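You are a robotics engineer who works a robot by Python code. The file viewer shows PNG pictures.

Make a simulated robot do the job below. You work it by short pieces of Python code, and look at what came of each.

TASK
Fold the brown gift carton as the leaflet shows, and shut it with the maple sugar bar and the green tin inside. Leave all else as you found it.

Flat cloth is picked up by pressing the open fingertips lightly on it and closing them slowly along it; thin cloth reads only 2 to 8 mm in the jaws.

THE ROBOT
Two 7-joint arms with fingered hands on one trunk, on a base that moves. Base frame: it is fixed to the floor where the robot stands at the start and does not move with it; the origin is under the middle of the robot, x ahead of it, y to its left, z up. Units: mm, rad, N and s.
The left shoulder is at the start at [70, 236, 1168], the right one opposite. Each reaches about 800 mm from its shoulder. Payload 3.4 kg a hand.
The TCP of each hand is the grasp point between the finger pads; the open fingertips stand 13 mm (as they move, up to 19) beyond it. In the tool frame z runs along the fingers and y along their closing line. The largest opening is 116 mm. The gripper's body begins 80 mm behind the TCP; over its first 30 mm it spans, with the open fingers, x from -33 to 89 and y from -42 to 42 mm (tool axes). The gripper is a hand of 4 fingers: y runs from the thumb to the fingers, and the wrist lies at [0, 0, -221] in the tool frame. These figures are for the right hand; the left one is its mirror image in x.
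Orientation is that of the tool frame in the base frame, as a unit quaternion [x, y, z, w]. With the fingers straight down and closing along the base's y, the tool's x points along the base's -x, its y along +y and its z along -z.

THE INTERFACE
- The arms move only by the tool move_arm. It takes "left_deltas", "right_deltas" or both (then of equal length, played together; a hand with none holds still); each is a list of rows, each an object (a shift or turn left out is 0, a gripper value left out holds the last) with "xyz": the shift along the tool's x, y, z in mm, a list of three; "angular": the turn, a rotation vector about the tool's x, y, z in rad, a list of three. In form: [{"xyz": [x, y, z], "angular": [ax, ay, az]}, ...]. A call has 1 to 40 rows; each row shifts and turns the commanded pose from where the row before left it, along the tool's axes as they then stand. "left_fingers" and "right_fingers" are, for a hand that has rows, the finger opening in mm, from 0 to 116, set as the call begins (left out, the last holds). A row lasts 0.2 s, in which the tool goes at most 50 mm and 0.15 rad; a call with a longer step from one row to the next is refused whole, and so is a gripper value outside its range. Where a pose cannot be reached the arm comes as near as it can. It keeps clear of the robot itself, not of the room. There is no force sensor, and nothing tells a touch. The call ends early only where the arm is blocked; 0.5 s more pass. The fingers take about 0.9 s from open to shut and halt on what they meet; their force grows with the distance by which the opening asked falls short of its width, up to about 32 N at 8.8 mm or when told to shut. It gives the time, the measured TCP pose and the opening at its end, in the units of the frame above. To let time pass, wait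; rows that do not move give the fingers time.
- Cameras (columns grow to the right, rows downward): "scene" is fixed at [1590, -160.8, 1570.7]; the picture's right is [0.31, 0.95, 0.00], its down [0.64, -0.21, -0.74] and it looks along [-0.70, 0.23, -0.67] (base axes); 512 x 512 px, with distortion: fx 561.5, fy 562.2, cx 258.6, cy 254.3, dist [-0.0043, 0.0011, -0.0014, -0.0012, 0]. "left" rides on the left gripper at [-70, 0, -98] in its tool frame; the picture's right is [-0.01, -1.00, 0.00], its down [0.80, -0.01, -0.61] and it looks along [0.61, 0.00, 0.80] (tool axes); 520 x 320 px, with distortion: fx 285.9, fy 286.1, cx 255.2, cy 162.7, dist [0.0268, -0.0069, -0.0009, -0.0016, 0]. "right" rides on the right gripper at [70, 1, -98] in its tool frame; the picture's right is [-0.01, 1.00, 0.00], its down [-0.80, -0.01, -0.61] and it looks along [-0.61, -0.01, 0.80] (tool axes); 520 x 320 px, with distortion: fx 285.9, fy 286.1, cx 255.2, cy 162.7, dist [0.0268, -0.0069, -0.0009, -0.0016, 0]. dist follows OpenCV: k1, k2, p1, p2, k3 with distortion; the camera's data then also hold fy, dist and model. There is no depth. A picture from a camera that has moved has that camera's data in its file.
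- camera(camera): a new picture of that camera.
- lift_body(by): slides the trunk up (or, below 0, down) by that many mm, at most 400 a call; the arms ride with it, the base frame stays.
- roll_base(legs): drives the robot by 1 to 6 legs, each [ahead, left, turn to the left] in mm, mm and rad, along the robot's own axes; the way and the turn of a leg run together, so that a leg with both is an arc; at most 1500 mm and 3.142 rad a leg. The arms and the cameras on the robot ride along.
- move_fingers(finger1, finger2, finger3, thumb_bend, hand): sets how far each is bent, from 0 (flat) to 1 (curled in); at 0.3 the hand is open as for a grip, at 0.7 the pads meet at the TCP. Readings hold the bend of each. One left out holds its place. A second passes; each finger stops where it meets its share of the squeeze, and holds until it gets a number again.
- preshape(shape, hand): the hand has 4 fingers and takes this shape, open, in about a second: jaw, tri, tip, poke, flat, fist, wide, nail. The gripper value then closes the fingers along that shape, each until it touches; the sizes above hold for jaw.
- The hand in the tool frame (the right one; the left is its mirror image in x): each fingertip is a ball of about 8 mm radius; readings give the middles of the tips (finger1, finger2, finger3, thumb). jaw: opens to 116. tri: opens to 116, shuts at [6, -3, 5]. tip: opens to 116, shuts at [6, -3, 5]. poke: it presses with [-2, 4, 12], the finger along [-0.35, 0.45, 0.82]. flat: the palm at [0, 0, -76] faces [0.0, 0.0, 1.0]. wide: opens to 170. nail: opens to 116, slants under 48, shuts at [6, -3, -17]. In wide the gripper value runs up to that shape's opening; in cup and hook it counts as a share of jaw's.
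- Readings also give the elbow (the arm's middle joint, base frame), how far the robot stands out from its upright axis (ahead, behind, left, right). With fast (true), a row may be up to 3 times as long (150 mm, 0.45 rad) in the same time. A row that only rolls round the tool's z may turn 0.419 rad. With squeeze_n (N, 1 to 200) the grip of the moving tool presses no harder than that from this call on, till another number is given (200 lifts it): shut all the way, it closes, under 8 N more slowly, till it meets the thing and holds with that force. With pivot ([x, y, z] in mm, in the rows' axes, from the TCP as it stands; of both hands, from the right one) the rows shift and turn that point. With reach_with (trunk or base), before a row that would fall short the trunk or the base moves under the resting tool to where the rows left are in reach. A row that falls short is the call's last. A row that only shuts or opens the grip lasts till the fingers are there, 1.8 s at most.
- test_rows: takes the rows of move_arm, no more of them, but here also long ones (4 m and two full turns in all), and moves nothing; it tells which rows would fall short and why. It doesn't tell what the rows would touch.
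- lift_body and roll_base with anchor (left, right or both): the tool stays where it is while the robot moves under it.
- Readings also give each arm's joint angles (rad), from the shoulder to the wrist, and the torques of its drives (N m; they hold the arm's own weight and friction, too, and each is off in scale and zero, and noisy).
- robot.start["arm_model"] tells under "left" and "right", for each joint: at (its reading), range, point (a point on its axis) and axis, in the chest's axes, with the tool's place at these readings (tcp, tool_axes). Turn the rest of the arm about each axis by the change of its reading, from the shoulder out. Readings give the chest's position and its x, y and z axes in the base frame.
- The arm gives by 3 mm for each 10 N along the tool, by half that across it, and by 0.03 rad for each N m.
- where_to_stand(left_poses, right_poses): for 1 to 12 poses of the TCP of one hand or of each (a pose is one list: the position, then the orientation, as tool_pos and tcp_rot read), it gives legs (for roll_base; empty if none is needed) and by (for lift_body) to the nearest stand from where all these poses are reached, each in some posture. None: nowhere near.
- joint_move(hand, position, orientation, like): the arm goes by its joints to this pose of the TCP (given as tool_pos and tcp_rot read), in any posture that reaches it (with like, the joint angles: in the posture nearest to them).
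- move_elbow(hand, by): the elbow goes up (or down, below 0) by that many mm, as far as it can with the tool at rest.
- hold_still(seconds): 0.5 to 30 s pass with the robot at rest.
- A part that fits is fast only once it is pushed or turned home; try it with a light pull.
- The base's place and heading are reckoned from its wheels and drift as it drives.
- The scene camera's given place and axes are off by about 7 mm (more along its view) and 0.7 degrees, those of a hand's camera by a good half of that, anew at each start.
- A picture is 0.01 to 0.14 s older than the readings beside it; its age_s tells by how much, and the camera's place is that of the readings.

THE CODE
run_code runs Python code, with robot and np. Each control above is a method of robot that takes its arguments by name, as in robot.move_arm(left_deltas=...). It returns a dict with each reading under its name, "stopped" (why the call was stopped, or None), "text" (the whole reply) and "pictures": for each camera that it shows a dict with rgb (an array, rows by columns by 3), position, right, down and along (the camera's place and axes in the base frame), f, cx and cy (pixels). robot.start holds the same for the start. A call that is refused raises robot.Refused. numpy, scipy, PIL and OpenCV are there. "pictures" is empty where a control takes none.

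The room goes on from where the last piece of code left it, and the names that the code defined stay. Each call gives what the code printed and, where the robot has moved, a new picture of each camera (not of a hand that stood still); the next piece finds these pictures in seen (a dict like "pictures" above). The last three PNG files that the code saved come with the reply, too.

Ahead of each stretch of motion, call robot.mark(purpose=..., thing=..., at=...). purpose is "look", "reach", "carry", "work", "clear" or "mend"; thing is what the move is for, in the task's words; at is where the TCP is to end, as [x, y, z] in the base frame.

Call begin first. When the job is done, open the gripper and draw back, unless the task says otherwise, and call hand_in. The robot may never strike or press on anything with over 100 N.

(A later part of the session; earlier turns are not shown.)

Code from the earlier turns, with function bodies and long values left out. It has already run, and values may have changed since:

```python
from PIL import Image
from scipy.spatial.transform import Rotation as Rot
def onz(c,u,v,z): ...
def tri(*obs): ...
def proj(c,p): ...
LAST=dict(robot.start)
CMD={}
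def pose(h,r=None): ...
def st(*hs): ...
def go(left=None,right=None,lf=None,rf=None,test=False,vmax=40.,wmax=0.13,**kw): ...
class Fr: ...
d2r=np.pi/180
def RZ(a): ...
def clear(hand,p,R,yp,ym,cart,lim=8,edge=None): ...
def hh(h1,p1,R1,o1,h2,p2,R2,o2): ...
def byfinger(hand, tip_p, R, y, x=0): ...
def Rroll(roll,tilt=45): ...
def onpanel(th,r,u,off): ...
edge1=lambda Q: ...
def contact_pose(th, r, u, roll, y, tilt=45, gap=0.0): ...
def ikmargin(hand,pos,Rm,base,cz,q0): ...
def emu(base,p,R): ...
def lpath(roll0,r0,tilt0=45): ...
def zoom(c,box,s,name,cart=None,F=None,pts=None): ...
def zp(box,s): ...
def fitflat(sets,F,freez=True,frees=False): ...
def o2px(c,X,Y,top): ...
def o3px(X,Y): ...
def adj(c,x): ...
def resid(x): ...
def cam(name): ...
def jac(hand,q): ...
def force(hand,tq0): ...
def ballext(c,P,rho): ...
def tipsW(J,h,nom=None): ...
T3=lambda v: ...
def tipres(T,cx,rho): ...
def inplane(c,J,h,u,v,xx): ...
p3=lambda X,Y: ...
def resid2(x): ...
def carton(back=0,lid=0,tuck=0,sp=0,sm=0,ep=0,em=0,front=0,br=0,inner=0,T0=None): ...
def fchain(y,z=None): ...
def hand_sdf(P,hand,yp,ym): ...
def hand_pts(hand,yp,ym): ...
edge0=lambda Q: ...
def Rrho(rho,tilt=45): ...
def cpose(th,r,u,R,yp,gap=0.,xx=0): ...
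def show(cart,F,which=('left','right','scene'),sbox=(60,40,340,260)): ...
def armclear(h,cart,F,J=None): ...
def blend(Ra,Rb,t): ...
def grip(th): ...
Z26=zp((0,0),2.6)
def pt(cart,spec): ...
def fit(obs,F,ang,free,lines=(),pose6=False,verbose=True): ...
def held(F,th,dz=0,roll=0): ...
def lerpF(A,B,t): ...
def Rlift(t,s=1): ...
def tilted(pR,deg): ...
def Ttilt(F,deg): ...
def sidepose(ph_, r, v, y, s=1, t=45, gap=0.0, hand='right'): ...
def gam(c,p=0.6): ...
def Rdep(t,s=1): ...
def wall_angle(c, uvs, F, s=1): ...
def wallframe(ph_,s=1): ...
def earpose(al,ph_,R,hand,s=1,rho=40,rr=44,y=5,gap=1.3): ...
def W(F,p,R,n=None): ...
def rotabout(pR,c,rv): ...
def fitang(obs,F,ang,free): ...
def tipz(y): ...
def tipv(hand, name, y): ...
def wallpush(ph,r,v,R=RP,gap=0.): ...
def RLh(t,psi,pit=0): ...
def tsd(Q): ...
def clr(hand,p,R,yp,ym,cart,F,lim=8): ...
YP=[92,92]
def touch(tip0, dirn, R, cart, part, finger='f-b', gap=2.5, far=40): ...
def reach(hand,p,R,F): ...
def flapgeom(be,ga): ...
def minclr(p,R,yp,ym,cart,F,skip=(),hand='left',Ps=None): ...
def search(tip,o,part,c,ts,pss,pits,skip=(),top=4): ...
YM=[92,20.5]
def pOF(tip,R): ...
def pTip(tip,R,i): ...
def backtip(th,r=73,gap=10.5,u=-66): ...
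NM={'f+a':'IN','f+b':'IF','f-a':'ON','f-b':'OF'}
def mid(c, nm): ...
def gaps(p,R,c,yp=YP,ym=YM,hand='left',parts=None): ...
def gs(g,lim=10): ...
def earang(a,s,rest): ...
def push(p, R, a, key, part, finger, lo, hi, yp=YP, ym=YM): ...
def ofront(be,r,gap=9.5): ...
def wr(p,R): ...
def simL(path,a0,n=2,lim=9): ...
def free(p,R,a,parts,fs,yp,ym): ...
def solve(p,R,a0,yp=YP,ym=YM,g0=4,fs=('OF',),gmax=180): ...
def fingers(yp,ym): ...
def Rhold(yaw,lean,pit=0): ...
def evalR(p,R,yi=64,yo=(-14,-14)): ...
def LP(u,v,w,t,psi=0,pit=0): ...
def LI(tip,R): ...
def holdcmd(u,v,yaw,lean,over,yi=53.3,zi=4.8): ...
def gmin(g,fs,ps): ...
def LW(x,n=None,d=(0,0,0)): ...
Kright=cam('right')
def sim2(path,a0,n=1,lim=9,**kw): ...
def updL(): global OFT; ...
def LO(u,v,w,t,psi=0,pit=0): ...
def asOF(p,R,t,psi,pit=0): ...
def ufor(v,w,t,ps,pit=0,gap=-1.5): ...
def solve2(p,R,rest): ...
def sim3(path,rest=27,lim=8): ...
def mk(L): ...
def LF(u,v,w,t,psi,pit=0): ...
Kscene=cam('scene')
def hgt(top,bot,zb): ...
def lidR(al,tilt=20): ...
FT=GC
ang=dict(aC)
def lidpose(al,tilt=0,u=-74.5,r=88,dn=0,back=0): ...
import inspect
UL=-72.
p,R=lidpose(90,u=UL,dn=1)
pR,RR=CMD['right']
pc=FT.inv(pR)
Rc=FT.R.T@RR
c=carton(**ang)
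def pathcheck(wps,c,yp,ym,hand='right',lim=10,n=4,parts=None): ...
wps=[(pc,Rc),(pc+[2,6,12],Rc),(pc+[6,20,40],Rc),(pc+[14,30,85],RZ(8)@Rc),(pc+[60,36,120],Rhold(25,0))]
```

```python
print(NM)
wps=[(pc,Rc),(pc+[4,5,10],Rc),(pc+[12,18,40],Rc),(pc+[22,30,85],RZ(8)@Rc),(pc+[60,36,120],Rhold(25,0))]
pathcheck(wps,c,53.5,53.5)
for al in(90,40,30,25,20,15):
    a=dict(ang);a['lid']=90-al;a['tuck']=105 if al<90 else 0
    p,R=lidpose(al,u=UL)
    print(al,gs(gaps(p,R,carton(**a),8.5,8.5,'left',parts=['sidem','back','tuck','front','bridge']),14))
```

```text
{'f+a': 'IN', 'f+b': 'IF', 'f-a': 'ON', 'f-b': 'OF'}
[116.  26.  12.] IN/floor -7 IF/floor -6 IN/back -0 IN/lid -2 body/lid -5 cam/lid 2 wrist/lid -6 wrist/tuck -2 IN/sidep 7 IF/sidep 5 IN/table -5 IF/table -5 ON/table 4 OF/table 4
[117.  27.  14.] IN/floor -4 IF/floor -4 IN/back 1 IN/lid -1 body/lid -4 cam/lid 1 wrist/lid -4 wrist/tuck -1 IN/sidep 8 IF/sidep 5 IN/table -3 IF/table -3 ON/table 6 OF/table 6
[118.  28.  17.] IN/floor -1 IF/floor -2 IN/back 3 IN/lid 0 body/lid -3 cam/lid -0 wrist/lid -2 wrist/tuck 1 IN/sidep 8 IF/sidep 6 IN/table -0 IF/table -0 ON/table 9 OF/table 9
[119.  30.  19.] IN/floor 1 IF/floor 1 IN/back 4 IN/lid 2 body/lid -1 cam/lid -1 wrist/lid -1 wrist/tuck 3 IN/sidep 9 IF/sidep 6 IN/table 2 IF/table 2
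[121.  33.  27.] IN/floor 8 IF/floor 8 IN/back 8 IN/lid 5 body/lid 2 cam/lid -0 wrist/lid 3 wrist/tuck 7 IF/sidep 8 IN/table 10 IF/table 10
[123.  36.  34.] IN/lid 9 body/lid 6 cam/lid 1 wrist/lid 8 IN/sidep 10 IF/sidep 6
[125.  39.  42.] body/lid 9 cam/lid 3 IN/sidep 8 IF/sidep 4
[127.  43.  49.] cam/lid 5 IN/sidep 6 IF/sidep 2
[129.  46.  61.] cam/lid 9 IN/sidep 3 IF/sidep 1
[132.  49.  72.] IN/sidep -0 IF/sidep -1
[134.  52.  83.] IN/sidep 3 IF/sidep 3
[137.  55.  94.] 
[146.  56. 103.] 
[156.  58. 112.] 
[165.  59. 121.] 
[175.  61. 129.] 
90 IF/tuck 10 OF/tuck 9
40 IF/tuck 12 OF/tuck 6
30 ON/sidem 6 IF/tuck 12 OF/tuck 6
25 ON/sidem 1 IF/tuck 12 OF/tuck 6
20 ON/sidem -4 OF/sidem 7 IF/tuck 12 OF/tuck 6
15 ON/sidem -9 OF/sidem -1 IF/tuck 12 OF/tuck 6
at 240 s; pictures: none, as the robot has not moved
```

```python
wps=[(pc,Rc),(pc+[2,7,11],RZ(2)@Rc),(pc+[4,24,40],RZ(10)@Rc),(pc+[8,42,80],RZ(22)@Rc),(pc+[55,50,110],Rhold(32,0))]
pathcheck(wps,c,53.5,53.5,n=3)
def Rv(deg): # vertical hand, tool x at deg in base
    return RZ(deg)@np.diag([1.,-1,-1])
print(np.round(Rv(0),2))
BAR=np.array([974.3,17.2]);TIN=np.array([1076,-29.5])
wR=[W(FT,*w) for w in wps[1:]]+[(np.array([965,10,960.]),Rv(-9.2))]
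go(right=wR,test=True)
go(right=wR+[(np.array([974,17,887.]),Rv(-9.2))],test=True)
go(right=wR+[(np.array([1076,-29.5,887.]),Rv(-9.2))],test=True)
```

```text
[116.  27.  13.] IN/floor -6 IF/floor -5 IN/back 0 IN/lid -1 body/lid -4 cam/lid 2 wrist/lid -5 wrist/tuck -2 IN/sidep 8 IF/sidep 6 IN/table -4 IF/table -4 ON/table 5 OF/table 5
[116.  29.  17.] IN/floor -2 IF/floor -2 IN/back 2 IN/lid 1 body/lid -2 cam/lid -0 wrist/lid -3 wrist/tuck 0 IN/sidep 9 IF/sidep 7 IN/table -0 IF/table -0 ON/table 9 OF/table 9
[117.  32.  20.] IN/floor 2 IF/floor 2 IN/back 4 IN/lid 3 body/lid -0 cam/lid -2 wrist/lid -1 wrist/tuck 3 IF/sidep 9 IN/table 3 IF/table 3
[118.  37.  30.] IN/back 9 IN/lid 7 body/lid 4 cam/lid -1 wrist/lid 4 wrist/tuck 7
[118.  43.  40.] body/lid 7 cam/lid 2 wrist/lid 10
[119.  49.  49.] cam/lid 5
[120.  55.  63.] IN/sidep 7
[122.  61.  76.] IN/sidep 4
[123.  67.  89.] IN/sidep 10
[139.  69.  99.] 
[154.  72. 109.] 
[170.  75. 119.] 
[[ 1.  0.  0.]
 [ 0. -1.  0.]
 [ 0.  0. -1.]]
15 rows: every row is in reach
right fingertips at the last pose, as now bent (base frame): [[975.0, -45.0, 955.0], [937.0, -39.0, 956.0], [954.0, 67.0, 956.0], [991.0, 61.0, 955.0]]
17 rows: every row is in reach
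right fingertips at the last pose, as now bent (base frame): [[984.0, -38.0, 882.0], [946.0, -32.0, 883.0], [963.0, 74.0, 883.0], [1000.0, 68.0, 882.0]]
19 rows: every row is in reach
right fingertips at the last pose, as now bent (base frame): [[1086.0, -84.0, 882.0], [1049.0, -78.0, 883.0], [1066.0, 27.0, 883.0], [1102.0, 21.0, 882.0]]
at 240 s; pictures: scene
```

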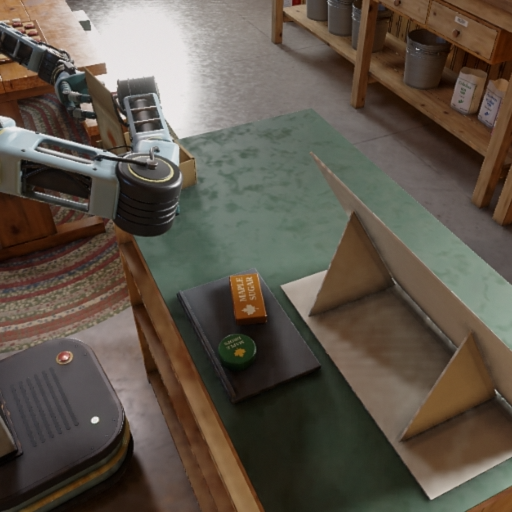

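```python
pl,Rl=lidpose(90,u=UL,dn=1)
G2=Fr([545,-130,864],2*d2r)
wR=[W(FT,*wps[1],1),W(FT,*wps[2],2),W(FT,*wps[3],2),W(FT,*wps[4],2),(np.array([962,15,958.]),Rv(-9.2),9)]
wL=[W(FT,pl,Rl,7)]+[W(lerpF(FT,G2,s),pl,Rl,1) for s in np.linspace(0,1,9)[1:]]
go(left=wL,right=wR,test=True)
```

```text
16 rows: every row is in reach
left fingertips at the last pose, as now bent (base frame): [[473.0, -142.0, 995.0], [473.0, -144.0, 1033.0], [473.0, -132.0, 1033.0], [472.0, -130.0, 995.0]]
right fingertips at the last pose, as now bent (base frame): [[972.0, -40.0, 953.0], [935.0, -34.0, 954.0], [952.0, 71.0, 954.0], [988.0, 66.0, 953.0]]
at 240 s; pictures: scene
```

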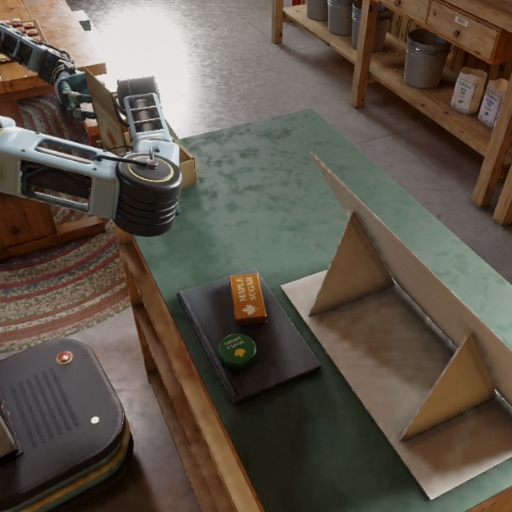

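```python
robot.mark(purpose='clear',thing='gift carton',at=[float(x) for x in wR[3][0]])
go(right=wR[:4])
st()
show(carton(**ang),FT,sbox=(40,40,280,250))
```

```text
left pos [ 485.6 -164.4 1013.8] err [ 1.784 -2.232 -1.2  ] rot err [ 0.002 -0.004 -0.006] w 1.3 
   q [1.131, 1.286, -1.658, 2.175, 0.068, 0.663, -0.581] tq [6.62, 2.07, 4.8, 2.71, 0.38, 0.17, 0.1]
right pos [698.8 -16.7 982.9] err [ 0.124  1.483 -0.527] rot err [0.001 0.002 0.004] w 90.1 
   q [1.396, 0.894, -1.264, 1.941, -1.614, 1.765, 2.0] tq [11.91, 0.42, 5.29, 0.24, -0.07, 0.1, -0.05]
base [625.6, -491.0, 1.826] chest [623.9, -491.0, 1171.5] t 242.1
at 242 s; pictures: scene, right, left, zleft.png, zright.png, zscene.png
```

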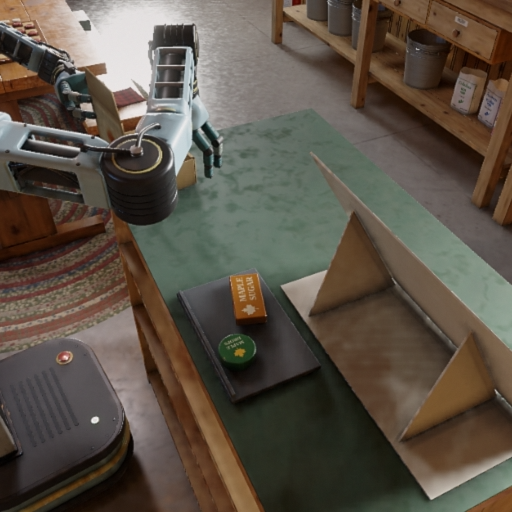

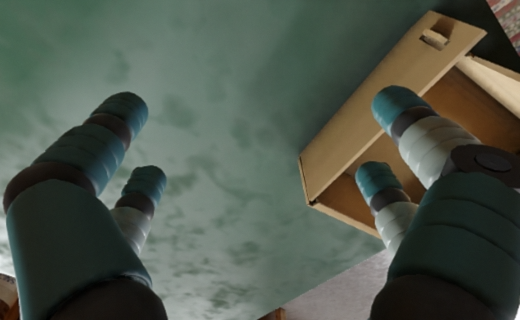

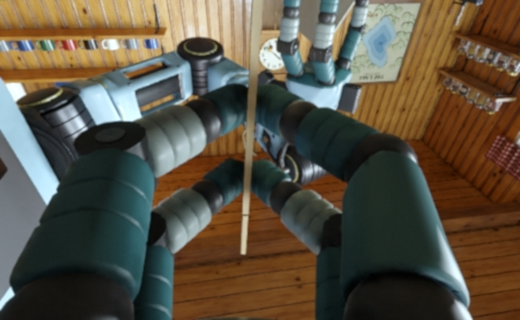

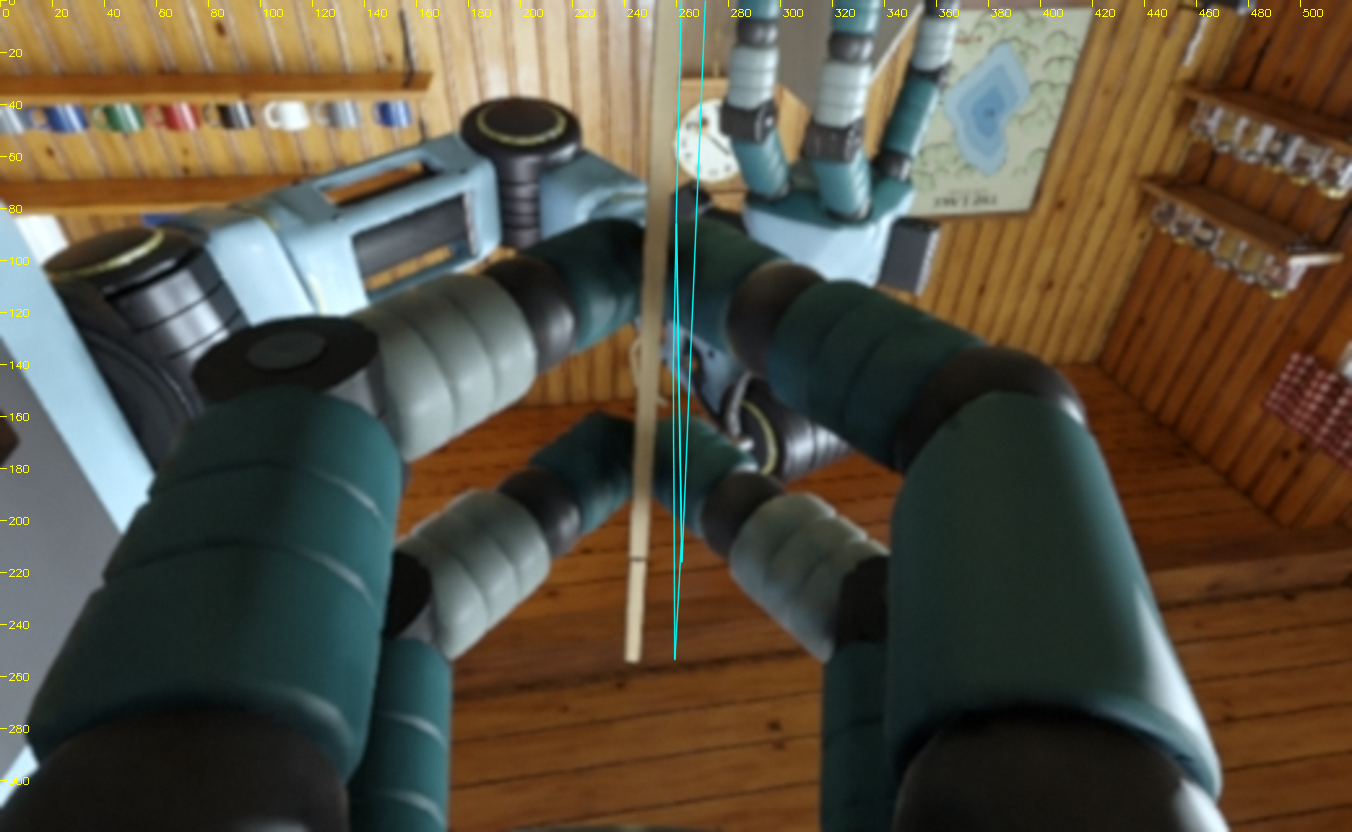

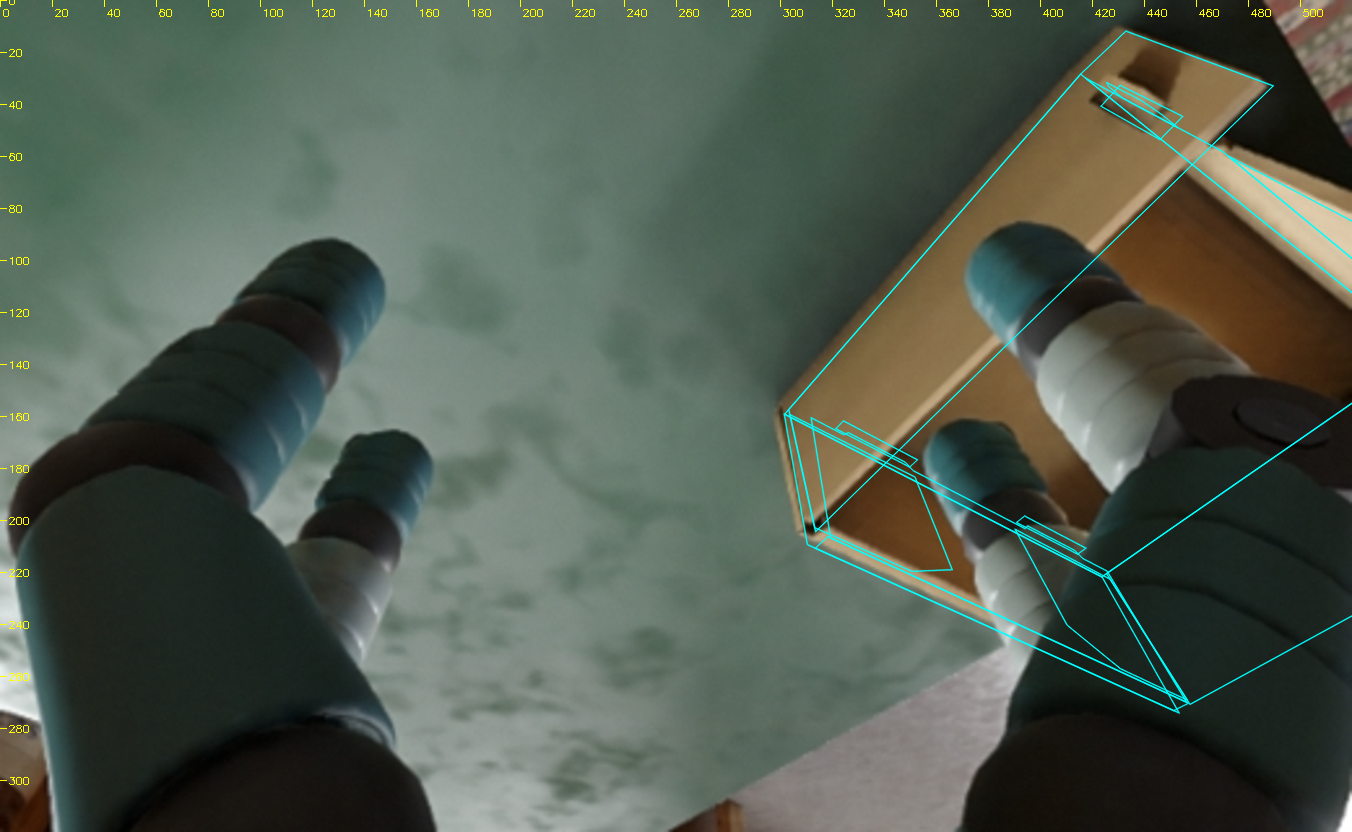

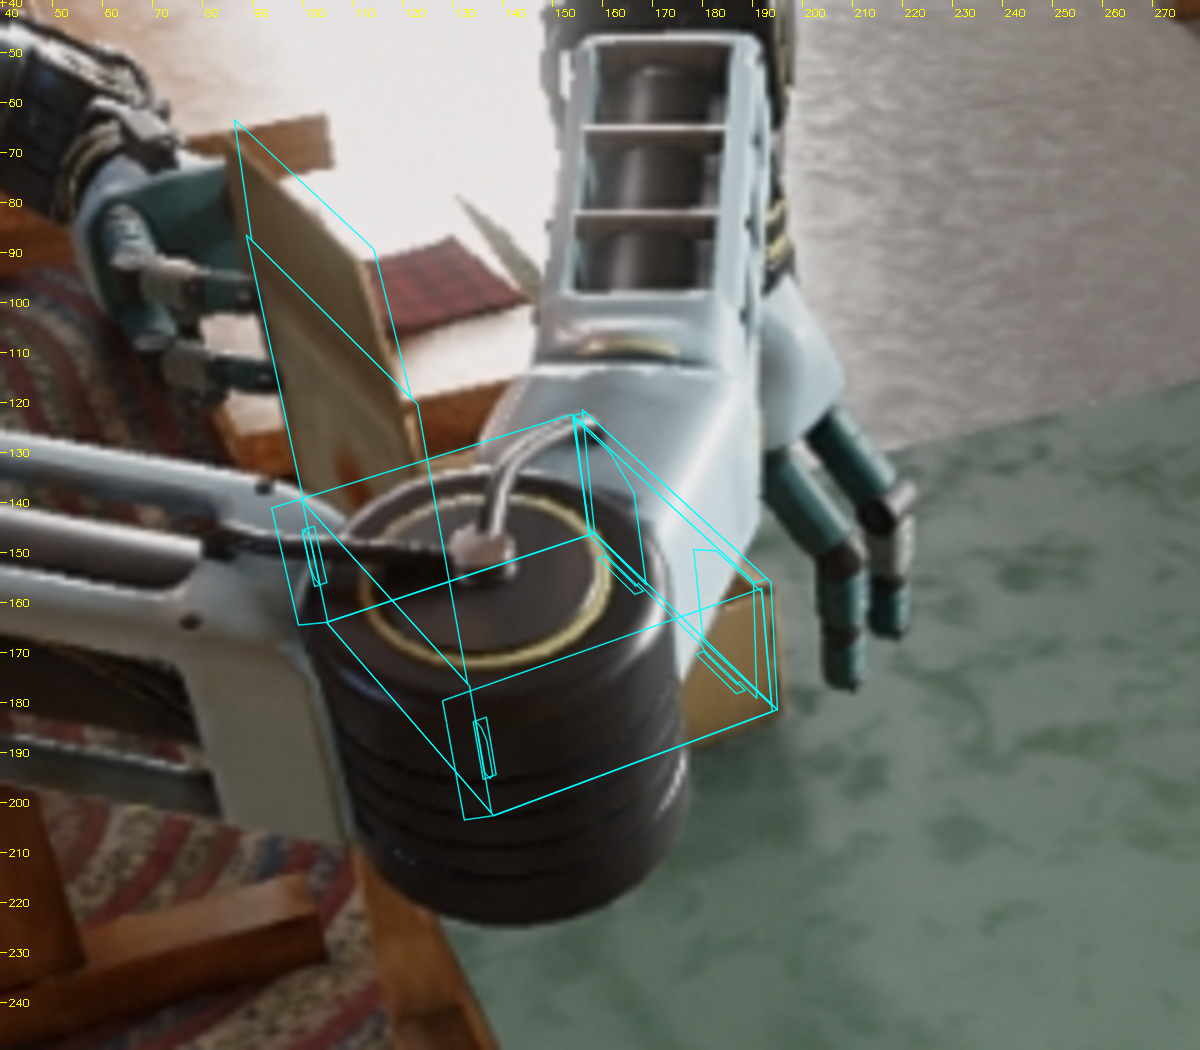

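```python
robot.mark(purpose='reach',thing='maple sugar bar',at=[974,17,887])
wL=[W(lerpF(FT,G2,s),pl,Rl,1) for s in np.linspace(0,1,9)[1:]]
go(left=wL,right=[(np.array([968,16,950.]),Rv(-9.2),8)],rf=76)
st()
FT=G2
show(carton(**ang),FT,sbox=(40,40,280,250))
```

```text
left pos [ 469.1 -137.9 1014.7] err [ 0.975 -2.964 -0.3  ] rot err [-0.004 -0.     0.   ] w 1.2 
   q [1.243, 1.086, -1.665, 1.843, -0.054, 1.016, -0.382] tq [9.82, 1.81, 6.27, 2.64, 0.76, 0.41, 0.13]
right pos [968.4  17.2 949.4] err [ 0.4  1.2 -0.6] rot err [ 0.002  0.006 -0.004] w 77.2 
   q [1.22, 1.552, -1.211, 1.805, -1.573, 1.574, 0.67] tq [7.52, 3.04, 6.01, 0.31, -0.01, 0.01, -0.03]
base [625.6, -491.0, 1.826] chest [625.8, -490.6, 1171.8] t 245.0
at 245 s; pictures: scene, right, left, zleft.png, zright.png, zscene.png
```

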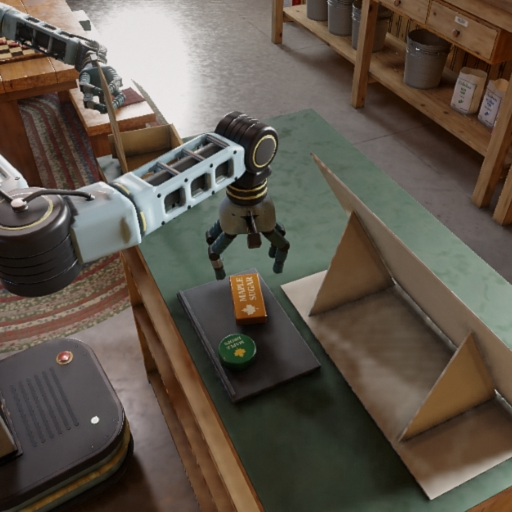

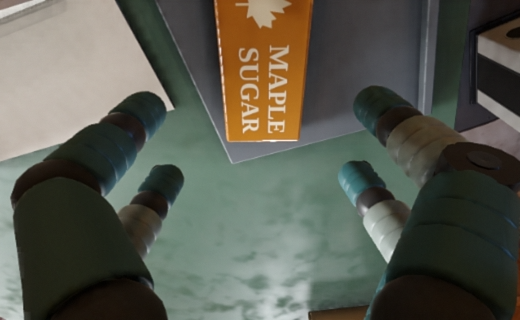

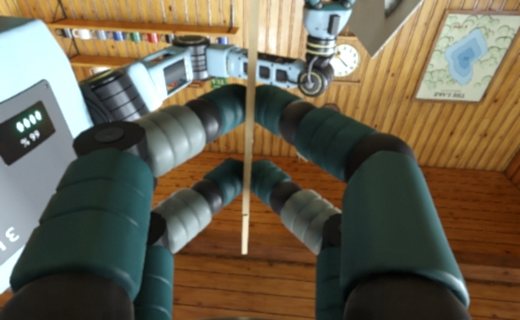

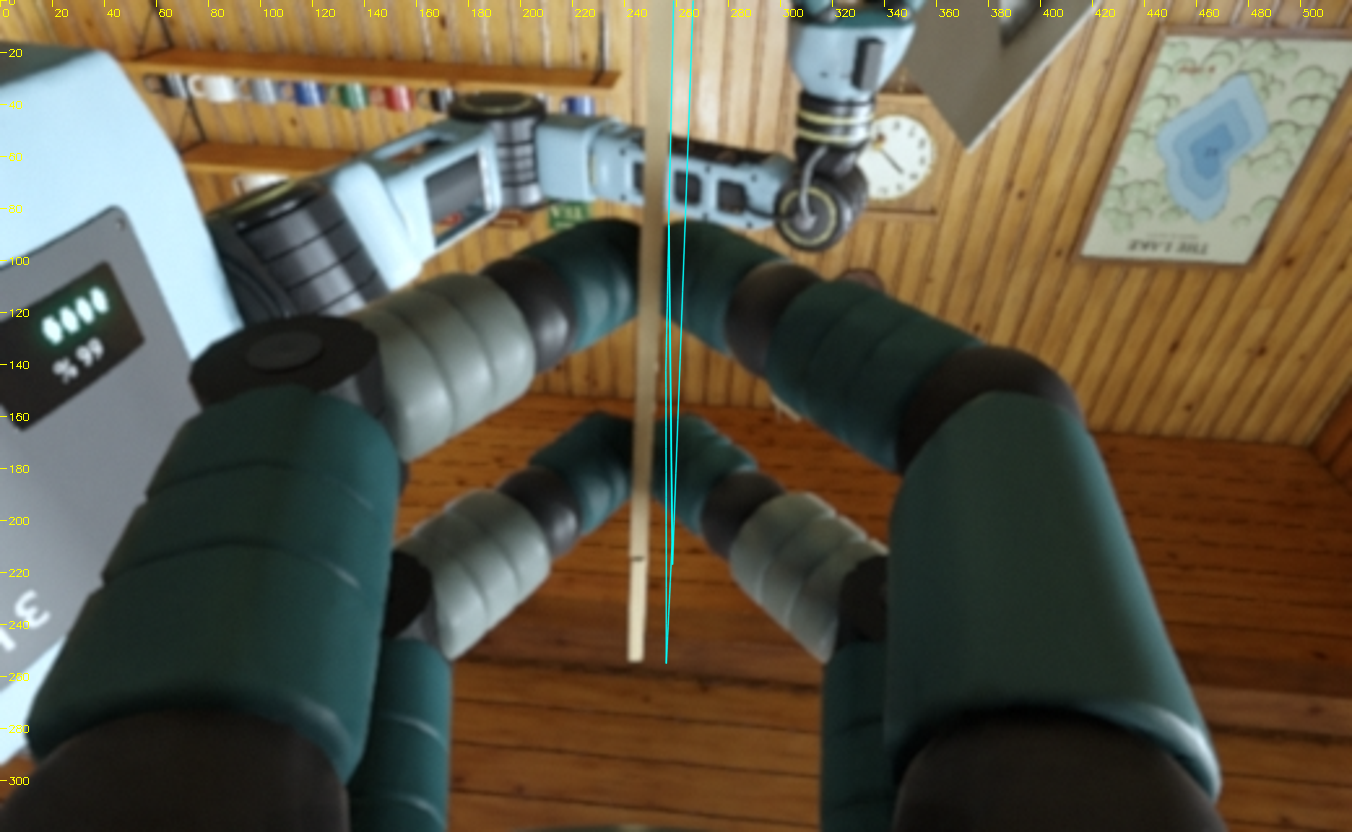

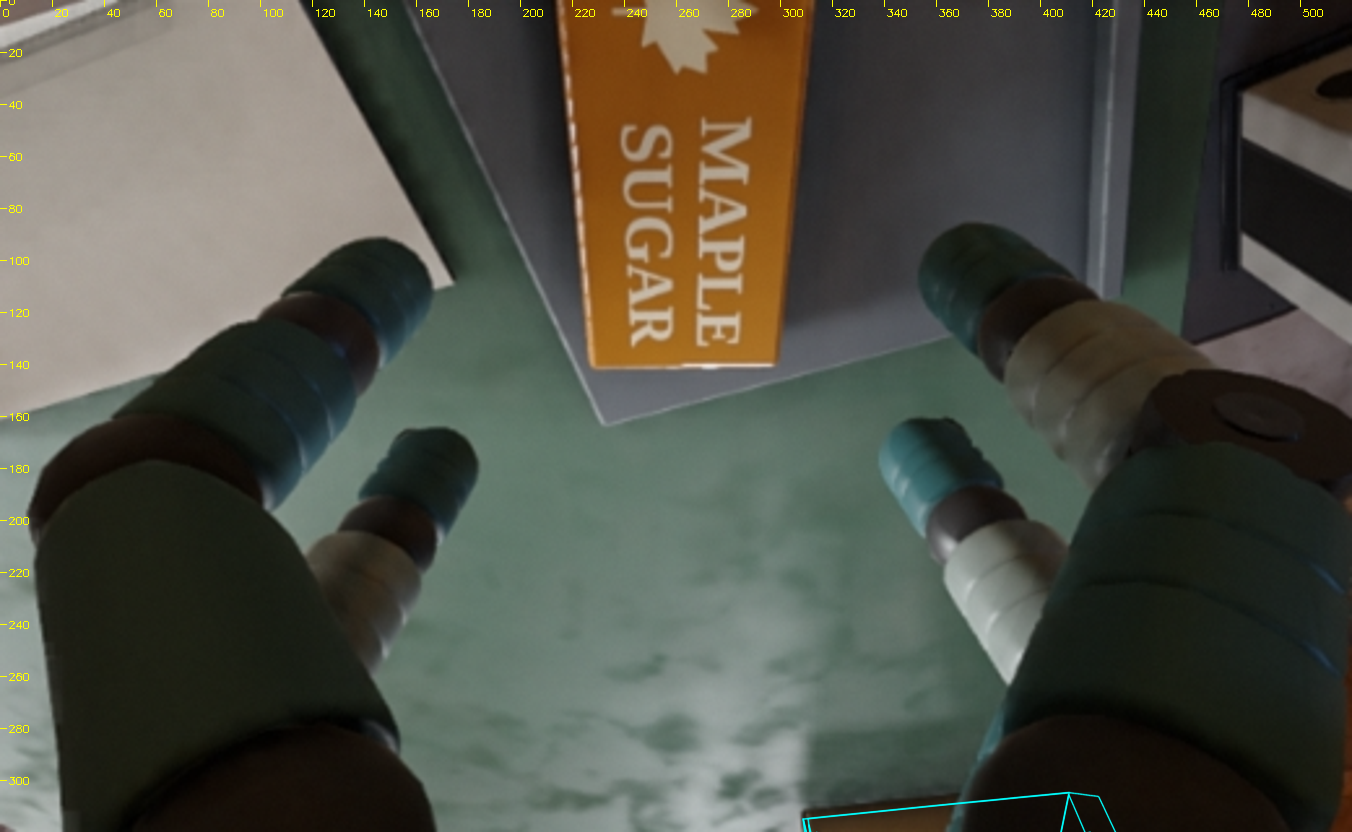

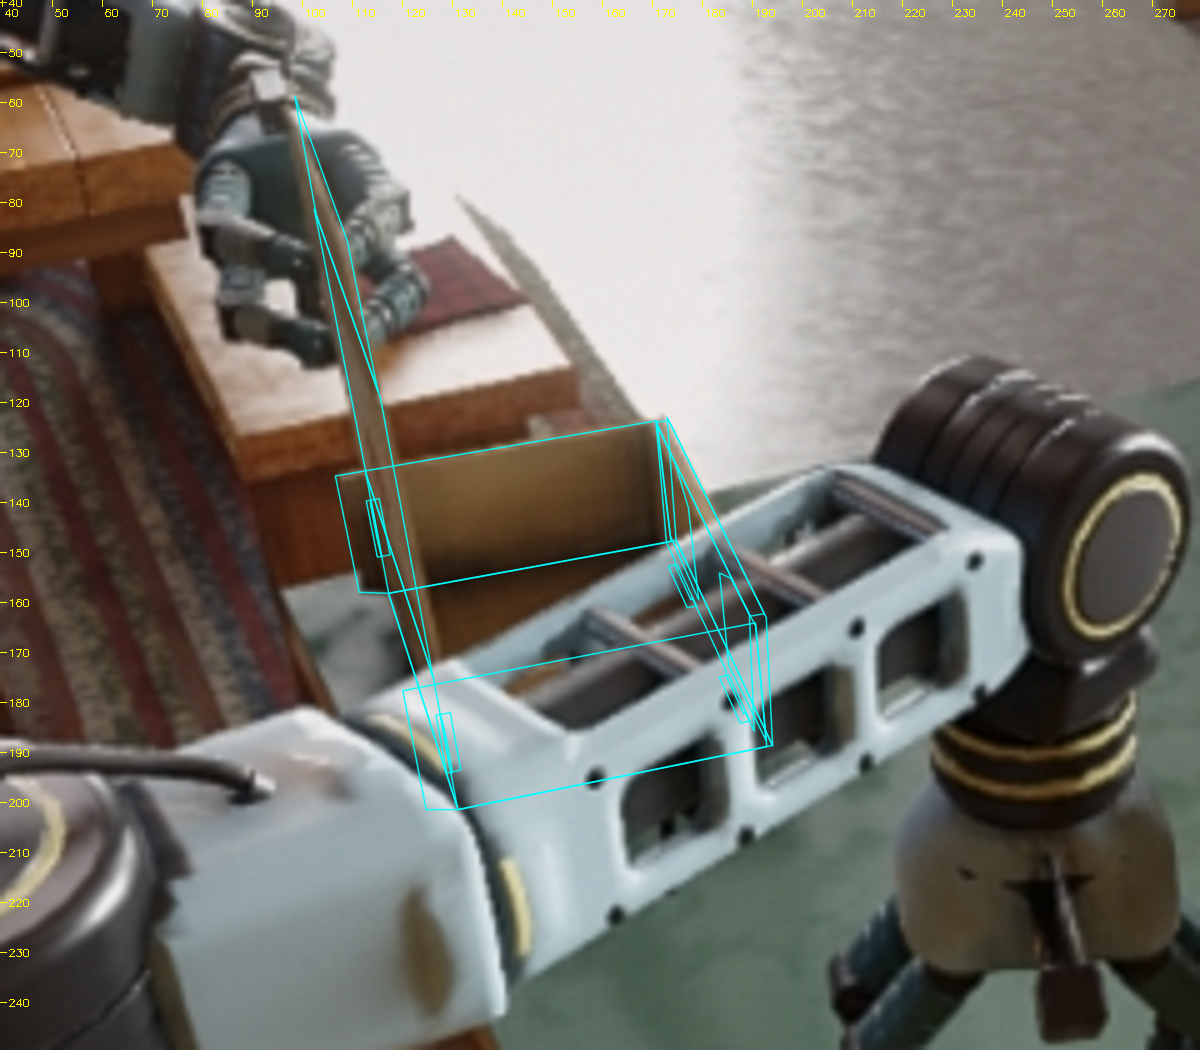

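```python
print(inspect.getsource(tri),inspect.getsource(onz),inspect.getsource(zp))
zoom(Kscene,(200,255,300,385),9,'zs2.png')
zoom(Kright,(190,0,340,180),6,'zr2.png');
```

```text
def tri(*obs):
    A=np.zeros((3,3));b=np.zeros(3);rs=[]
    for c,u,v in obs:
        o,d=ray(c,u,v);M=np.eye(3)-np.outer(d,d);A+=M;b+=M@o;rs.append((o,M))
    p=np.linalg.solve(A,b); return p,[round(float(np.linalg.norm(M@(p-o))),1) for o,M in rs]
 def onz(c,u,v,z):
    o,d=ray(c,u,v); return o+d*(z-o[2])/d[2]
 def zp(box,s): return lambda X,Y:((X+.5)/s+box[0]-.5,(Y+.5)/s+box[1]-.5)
at 245 s; pictures: zs2.png, zr2.png
```

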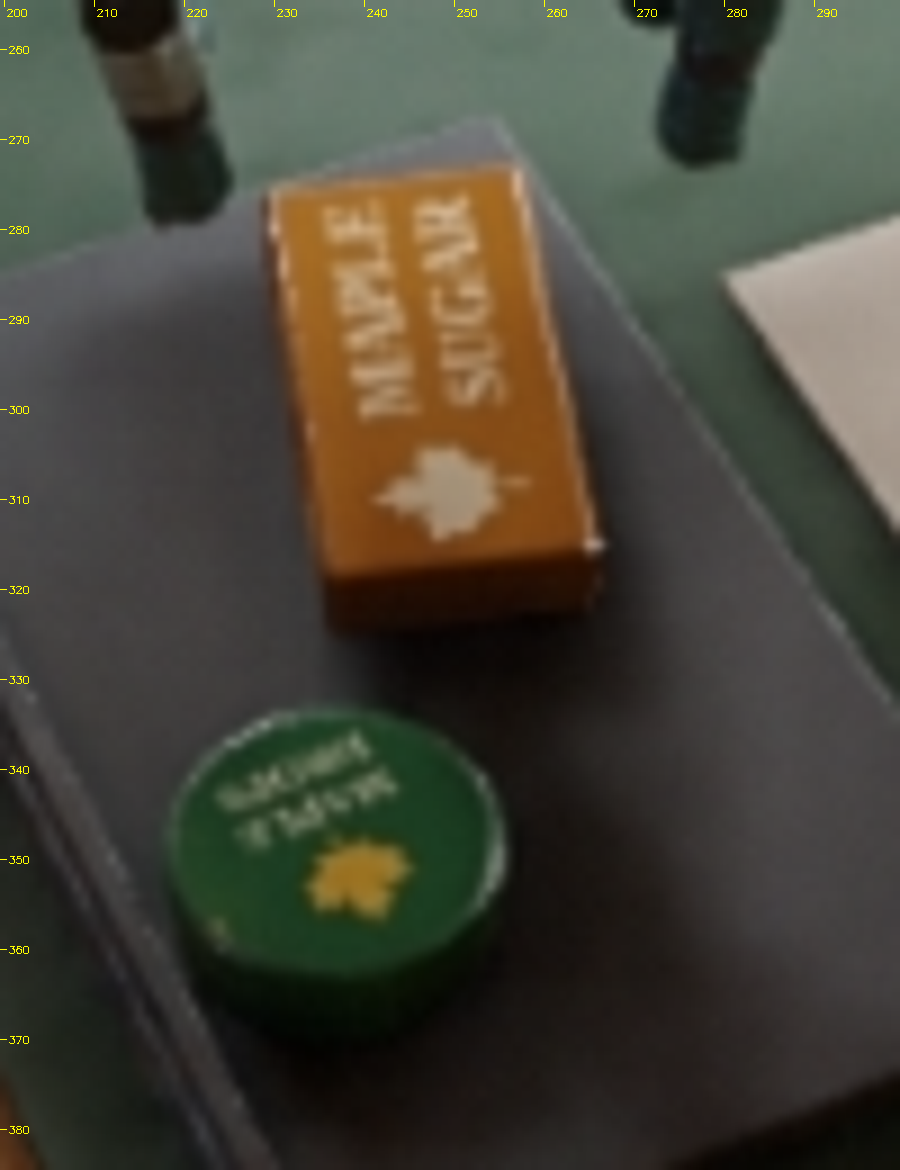

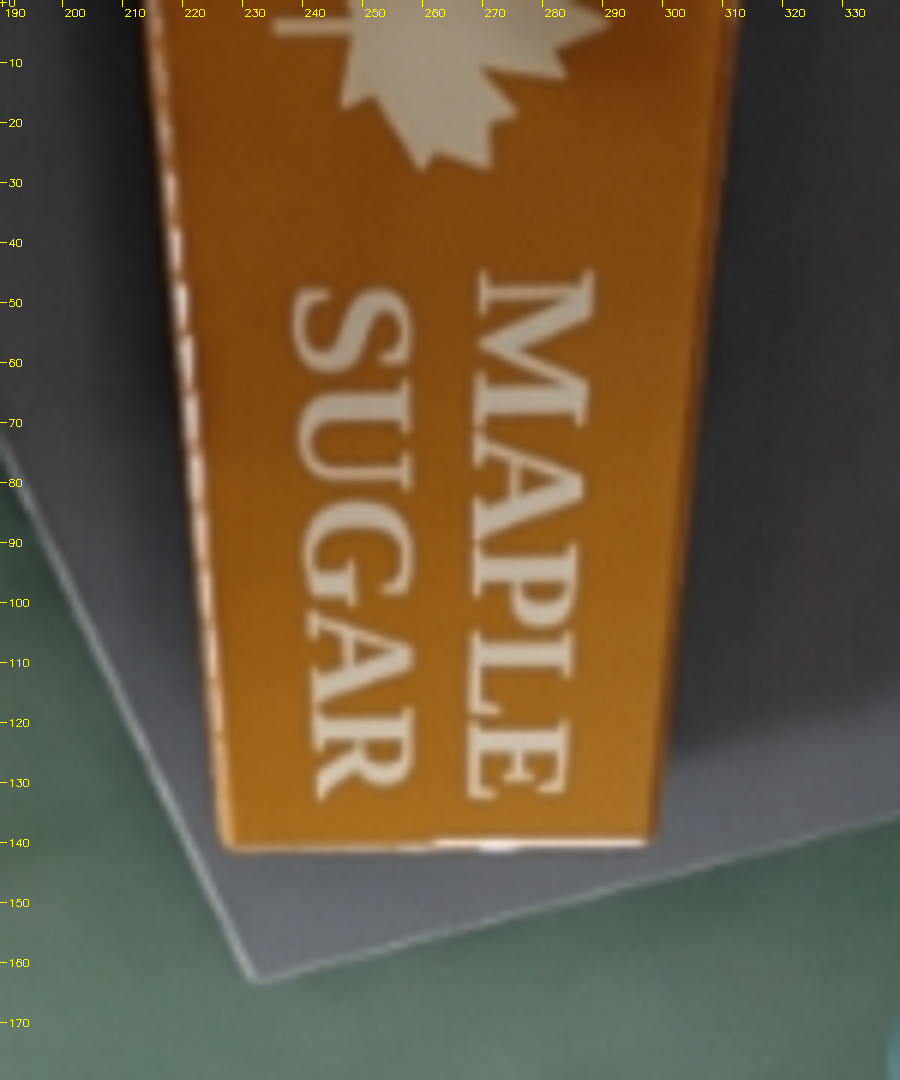

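```python
a_=zp((200,255),9);b_=zp((190,0),6)
for nm,s_,r_ in(('cornerR',(521,163),(221,851)),('cornerE',(265,186),(657,847)),('bookc',(497,117),(253,984)),('stem',(528,482),(273,27)),('leaftip',(374,498),(610,22))):
    print(nm,tri((Kscene,*a_(*s_)),(Kright,*b_(*r_))))
print('plate',tri((Kscene,*a_(722,277)),(Kright,*Z26(455,284))))
for z in(885,887,889):
    P=[onz(Kright,*b_(*q),z) for q in((221,851),(657,847),(143,0),(742,0))]
    Q=[onz(Kscene,*a_(*q),z) for q in((521,163),(265,186),(602,548),(325,577))]
    print(z,np.round(P,1)[:,:2].tolist(),np.round(Q,1)[:,:2].tolist())
    print('tin',[np.round(onz(Kscene,*a_(*q),z+1.5),1)[:2].tolist() for q in((167,848),(507,848),(330,705),(340,976))])
print(LAST['right_fingertips'])
for t in tipsW(LAST,'right'): print(t,(proj(Kscene,t)[0]+.5-[200,255])*9-.5)
```

```text
cornerR (array([944.956,  42.566, 901.26 ]), [2.4, 2.4])
cornerE (array([940.16 ,  -3.902, 905.558]), [0.6, 0.6])
bookc (array([916.588,  46.83 , 886.32 ]), [2.4, 2.4])
stem (array([1016.918,   20.685,  895.797]), [2.4, 2.4])
leaftip (array([1012.9  ,   -6.205,  897.255]), [2.0, 2.0])
plate (array([956.879,  79.516, 869.198]), [2.7, 2.7])
885 [[934.5, 44.0], [925.9, -5.6], [1018.7, 29.6], [1009.5, -20.3]] [[929.4, 50.1], [920.5, 1.4], [1027.2, 33.8], [1018.7, -15.1]]
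tin [[1069.5, -57.5], [1086.9, -3.0], [1048.2, -22.7], [1103.6, -37.2]]
887 [[935.8, 43.5], [927.2, -5.4], [1019.0, 29.3], [1009.9, -20.0]] [[931.4, 49.4], [922.5, 0.9], [1028.9, 33.2], [1020.4, -15.6]]
tin [[1071.0, -57.8], [1088.4, -3.5], [1049.8, -23.2], [1105.1, -37.5]]
889 [[937.0, 43.1], [928.5, -5.3], [1019.2, 29.0], [1010.2, -19.7]] [[933.3, 48.8], [924.5, 0.4], [1030.5, 32.7], [1022.1, -16.0]]
tin [[1072.6, -58.1], [1089.9, -4.0], [1051.4, -23.6], [1106.5, -37.9]]
[[18.9, 46.2, 5.0], [-19.4, 45.3, 5.0], [-18.6, -45.1, 5.4], [17.9, -46.2, 4.8]]
[979.468 -31.455 944.215] [163.915 210.831]
[941.83  -24.309 944.451] [148.588  60.097]
[957.388  64.746 944.182] [645.859  14.895]
[993.58   59.866 944.56 ] [686.076 151.841]
at 245 s; pictures: none, as the robot has not moved
```

```python
off=np.array([20,-30.])
a2=lambda X,Y:a_(X-off[0],Y-off[1])
for nm,s_,r_ in(('cornerR',(521,163),(221,851)),('cornerE',(265,186),(657,847)),('bookc',(497,117),(253,984)),('stem',(528,482),(273,27)),('leaftip',(374,498),(610,22))):
    print(nm,tri((Kscene,*a2(*s_)),(Kright,*b_(*r_))))
print('plate',tri((Kscene,*a2(722,277)),(Kright,*Z26(455,284))))
zoom(Kscene,(160,250,340,420),6,'zs2.png')
Image.fromarray(gam(np.array(Image.open('zs2.png')),0.6)).save('zs2.png') if True else None
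zoom(Kright,(380,0,520,150),7,'zr2.png');
```

```text
cornerR (array([931.788,  45.17 , 880.543]), [0.1, 0.1])
cornerE (array([927.074,  -5.006, 885.741]), [0.8, 0.8])
bookc (array([892.689,  52.388, 854.549]), [0.2, 0.2])
stem (array([1015.154,   19.581,  886.512]), [0.5, 0.5])
leaftip (array([1010.695,   -8.177,  887.246]), [0.8, 0.8])
plate (array([953.737,  79.652, 860.197]), [0.5, 0.5])
Traceback (most recent call last):
  File "code218", line 7, in <module>
    Image.fromarray(gam(np.array(Image.open('zs2.png')),0.6)).save('zs2.png') if True else None
                    ~~~^^^^^^^^^^^^^^^^^^^^^^^^^^^^^^^^^^^^^
  File "code60", line 4, in gam
    def gam(c,p=0.6): g=dict(c);g['rgb']=np.clip(255*(c['rgb']/255.)**p*1.1,0,255).astype(np.uint8);return g
                        ~~~~^^^
ValueError: dictionary update sequence element #0 has length 1080; 2 is required
at 245 s; pictures: zs2.png
```

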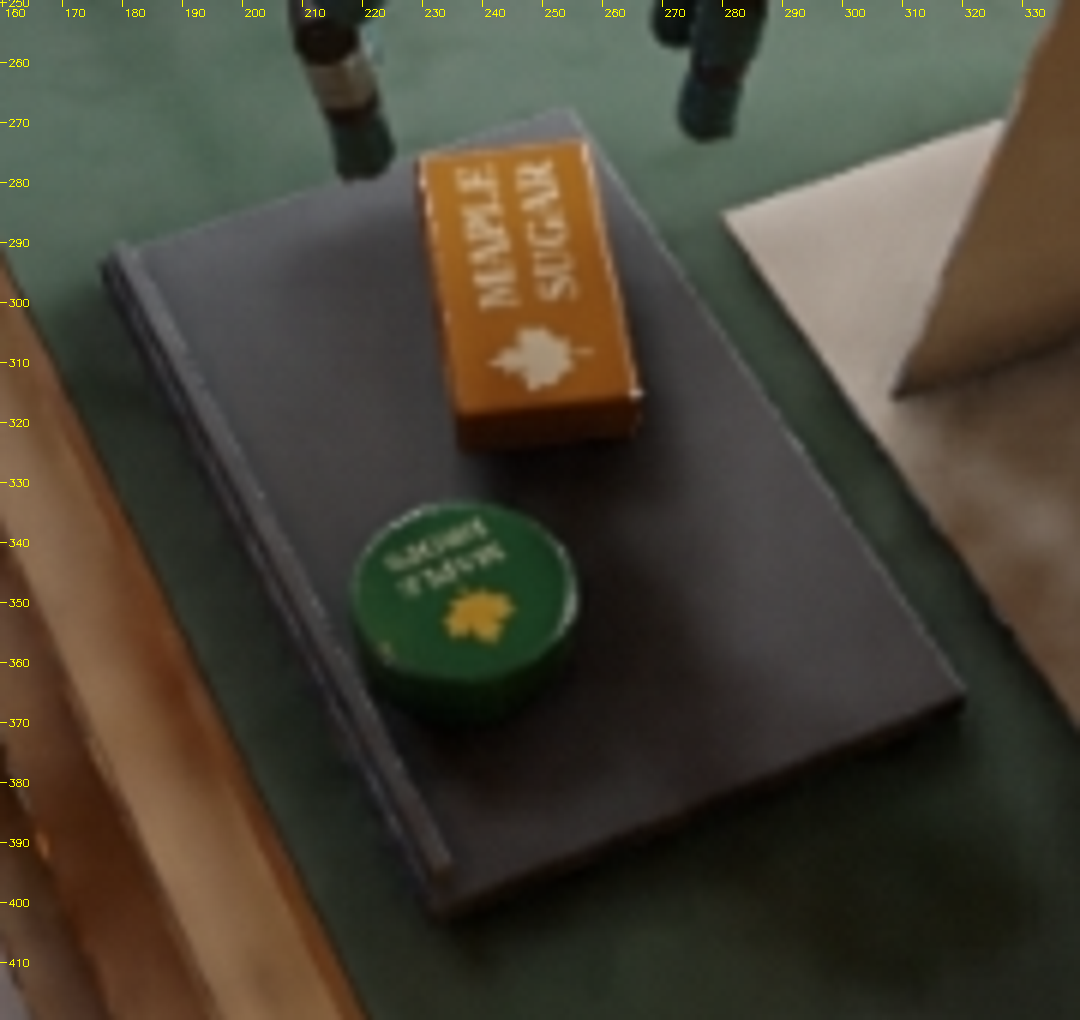

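```python
RB=Rv(-9.85);PB=np.array([994.2,7.0,886.5])
robot.mark(purpose='reach',thing='maple sugar bar',at=[float(x) for x in PB])
go(right=[(PB+[-4,1,24],RB,2),(PB,RB,2)],rf=68)
st('right')
Kright=cam('right');zoom(Kright,(0,0,520,320),2.6,'zright.png');
```

```text
right pos [995.4   8.7 886.6] err [1.2 1.7 0.1] rot err [-0.001  0.006 -0.   ] w 67.5 
   q [1.101, 1.595, -1.299, 1.773, -1.597, 1.372, 0.609] tq [6.5, 4.46, 5.62, -0.18, -0.09, -0.05, -0.05]
base [625.6, -491.0, 1.826] chest [625.9, -490.6, 1171.9] t 246.6
at 247 s; pictures: scene, right, left, zright.png
```

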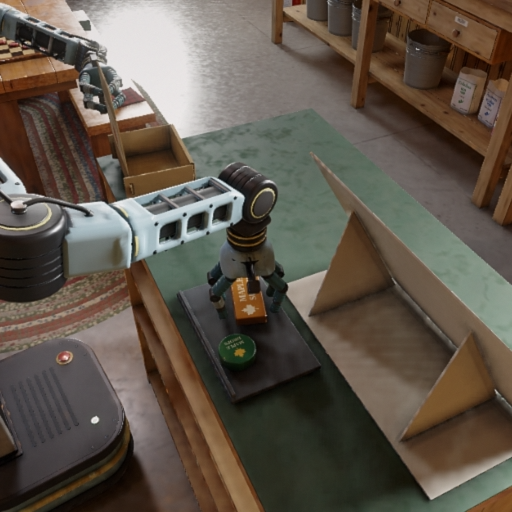

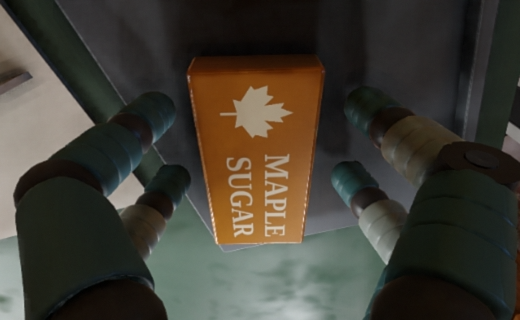

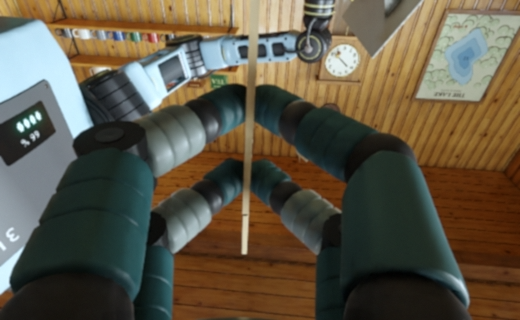

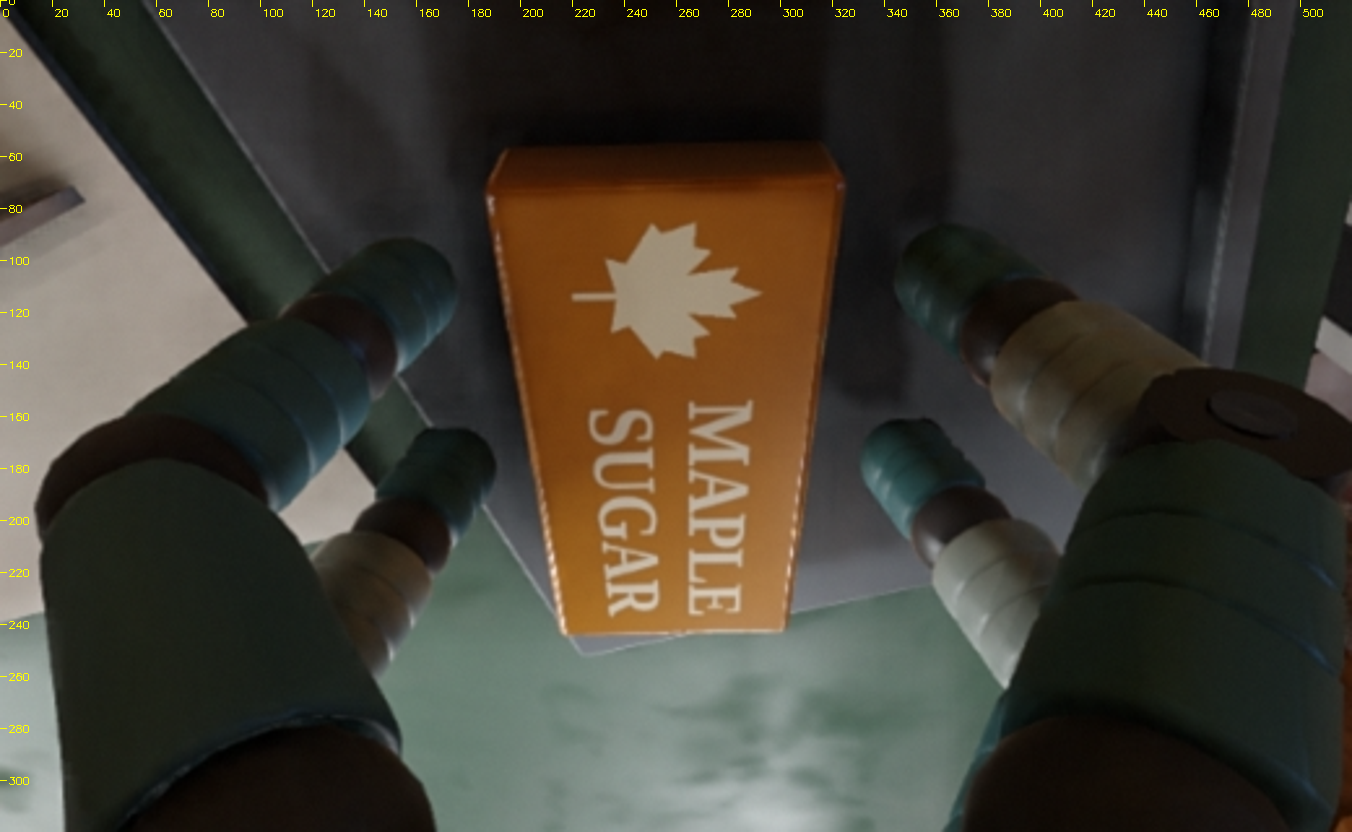

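```python
for z in(884,887,890):
    print(z,[np.round(onz(Kright,*Z26(*q),z),1)[:2].tolist() for q in((573,297),(762,293),(562,636),(786,631),(486,191),(844,184))])
print('bottom',[np.round(onz(Kright,*Z26(*q),870),1)[:2].tolist() for q in((506,149),(822,142))])
Kscene=cam('scene');zoom(Kscene,(90,50,220,215),7,'zs2.png',carton(**ang),FT);
```

```text
884 [[1012.8, 19.8], [1007.8, -9.2], [931.5, 44.5], [923.3, -5.0], [1031.3, 27.5], [1022.5, -22.5]]
887 [[1014.3, 19.1], [1009.4, -9.0], [935.3, 43.1], [927.3, -5.0], [1032.2, 26.5], [1023.7, -21.9]]
890 [[1015.7, 18.4], [1011.0, -8.9], [939.1, 41.7], [931.4, -4.9], [1033.1, 25.6], [1024.9, -21.4]]
bottom [[1032.6, 26.4], [1024.3, -21.9]]
at 247 s; pictures: zs2.png
```

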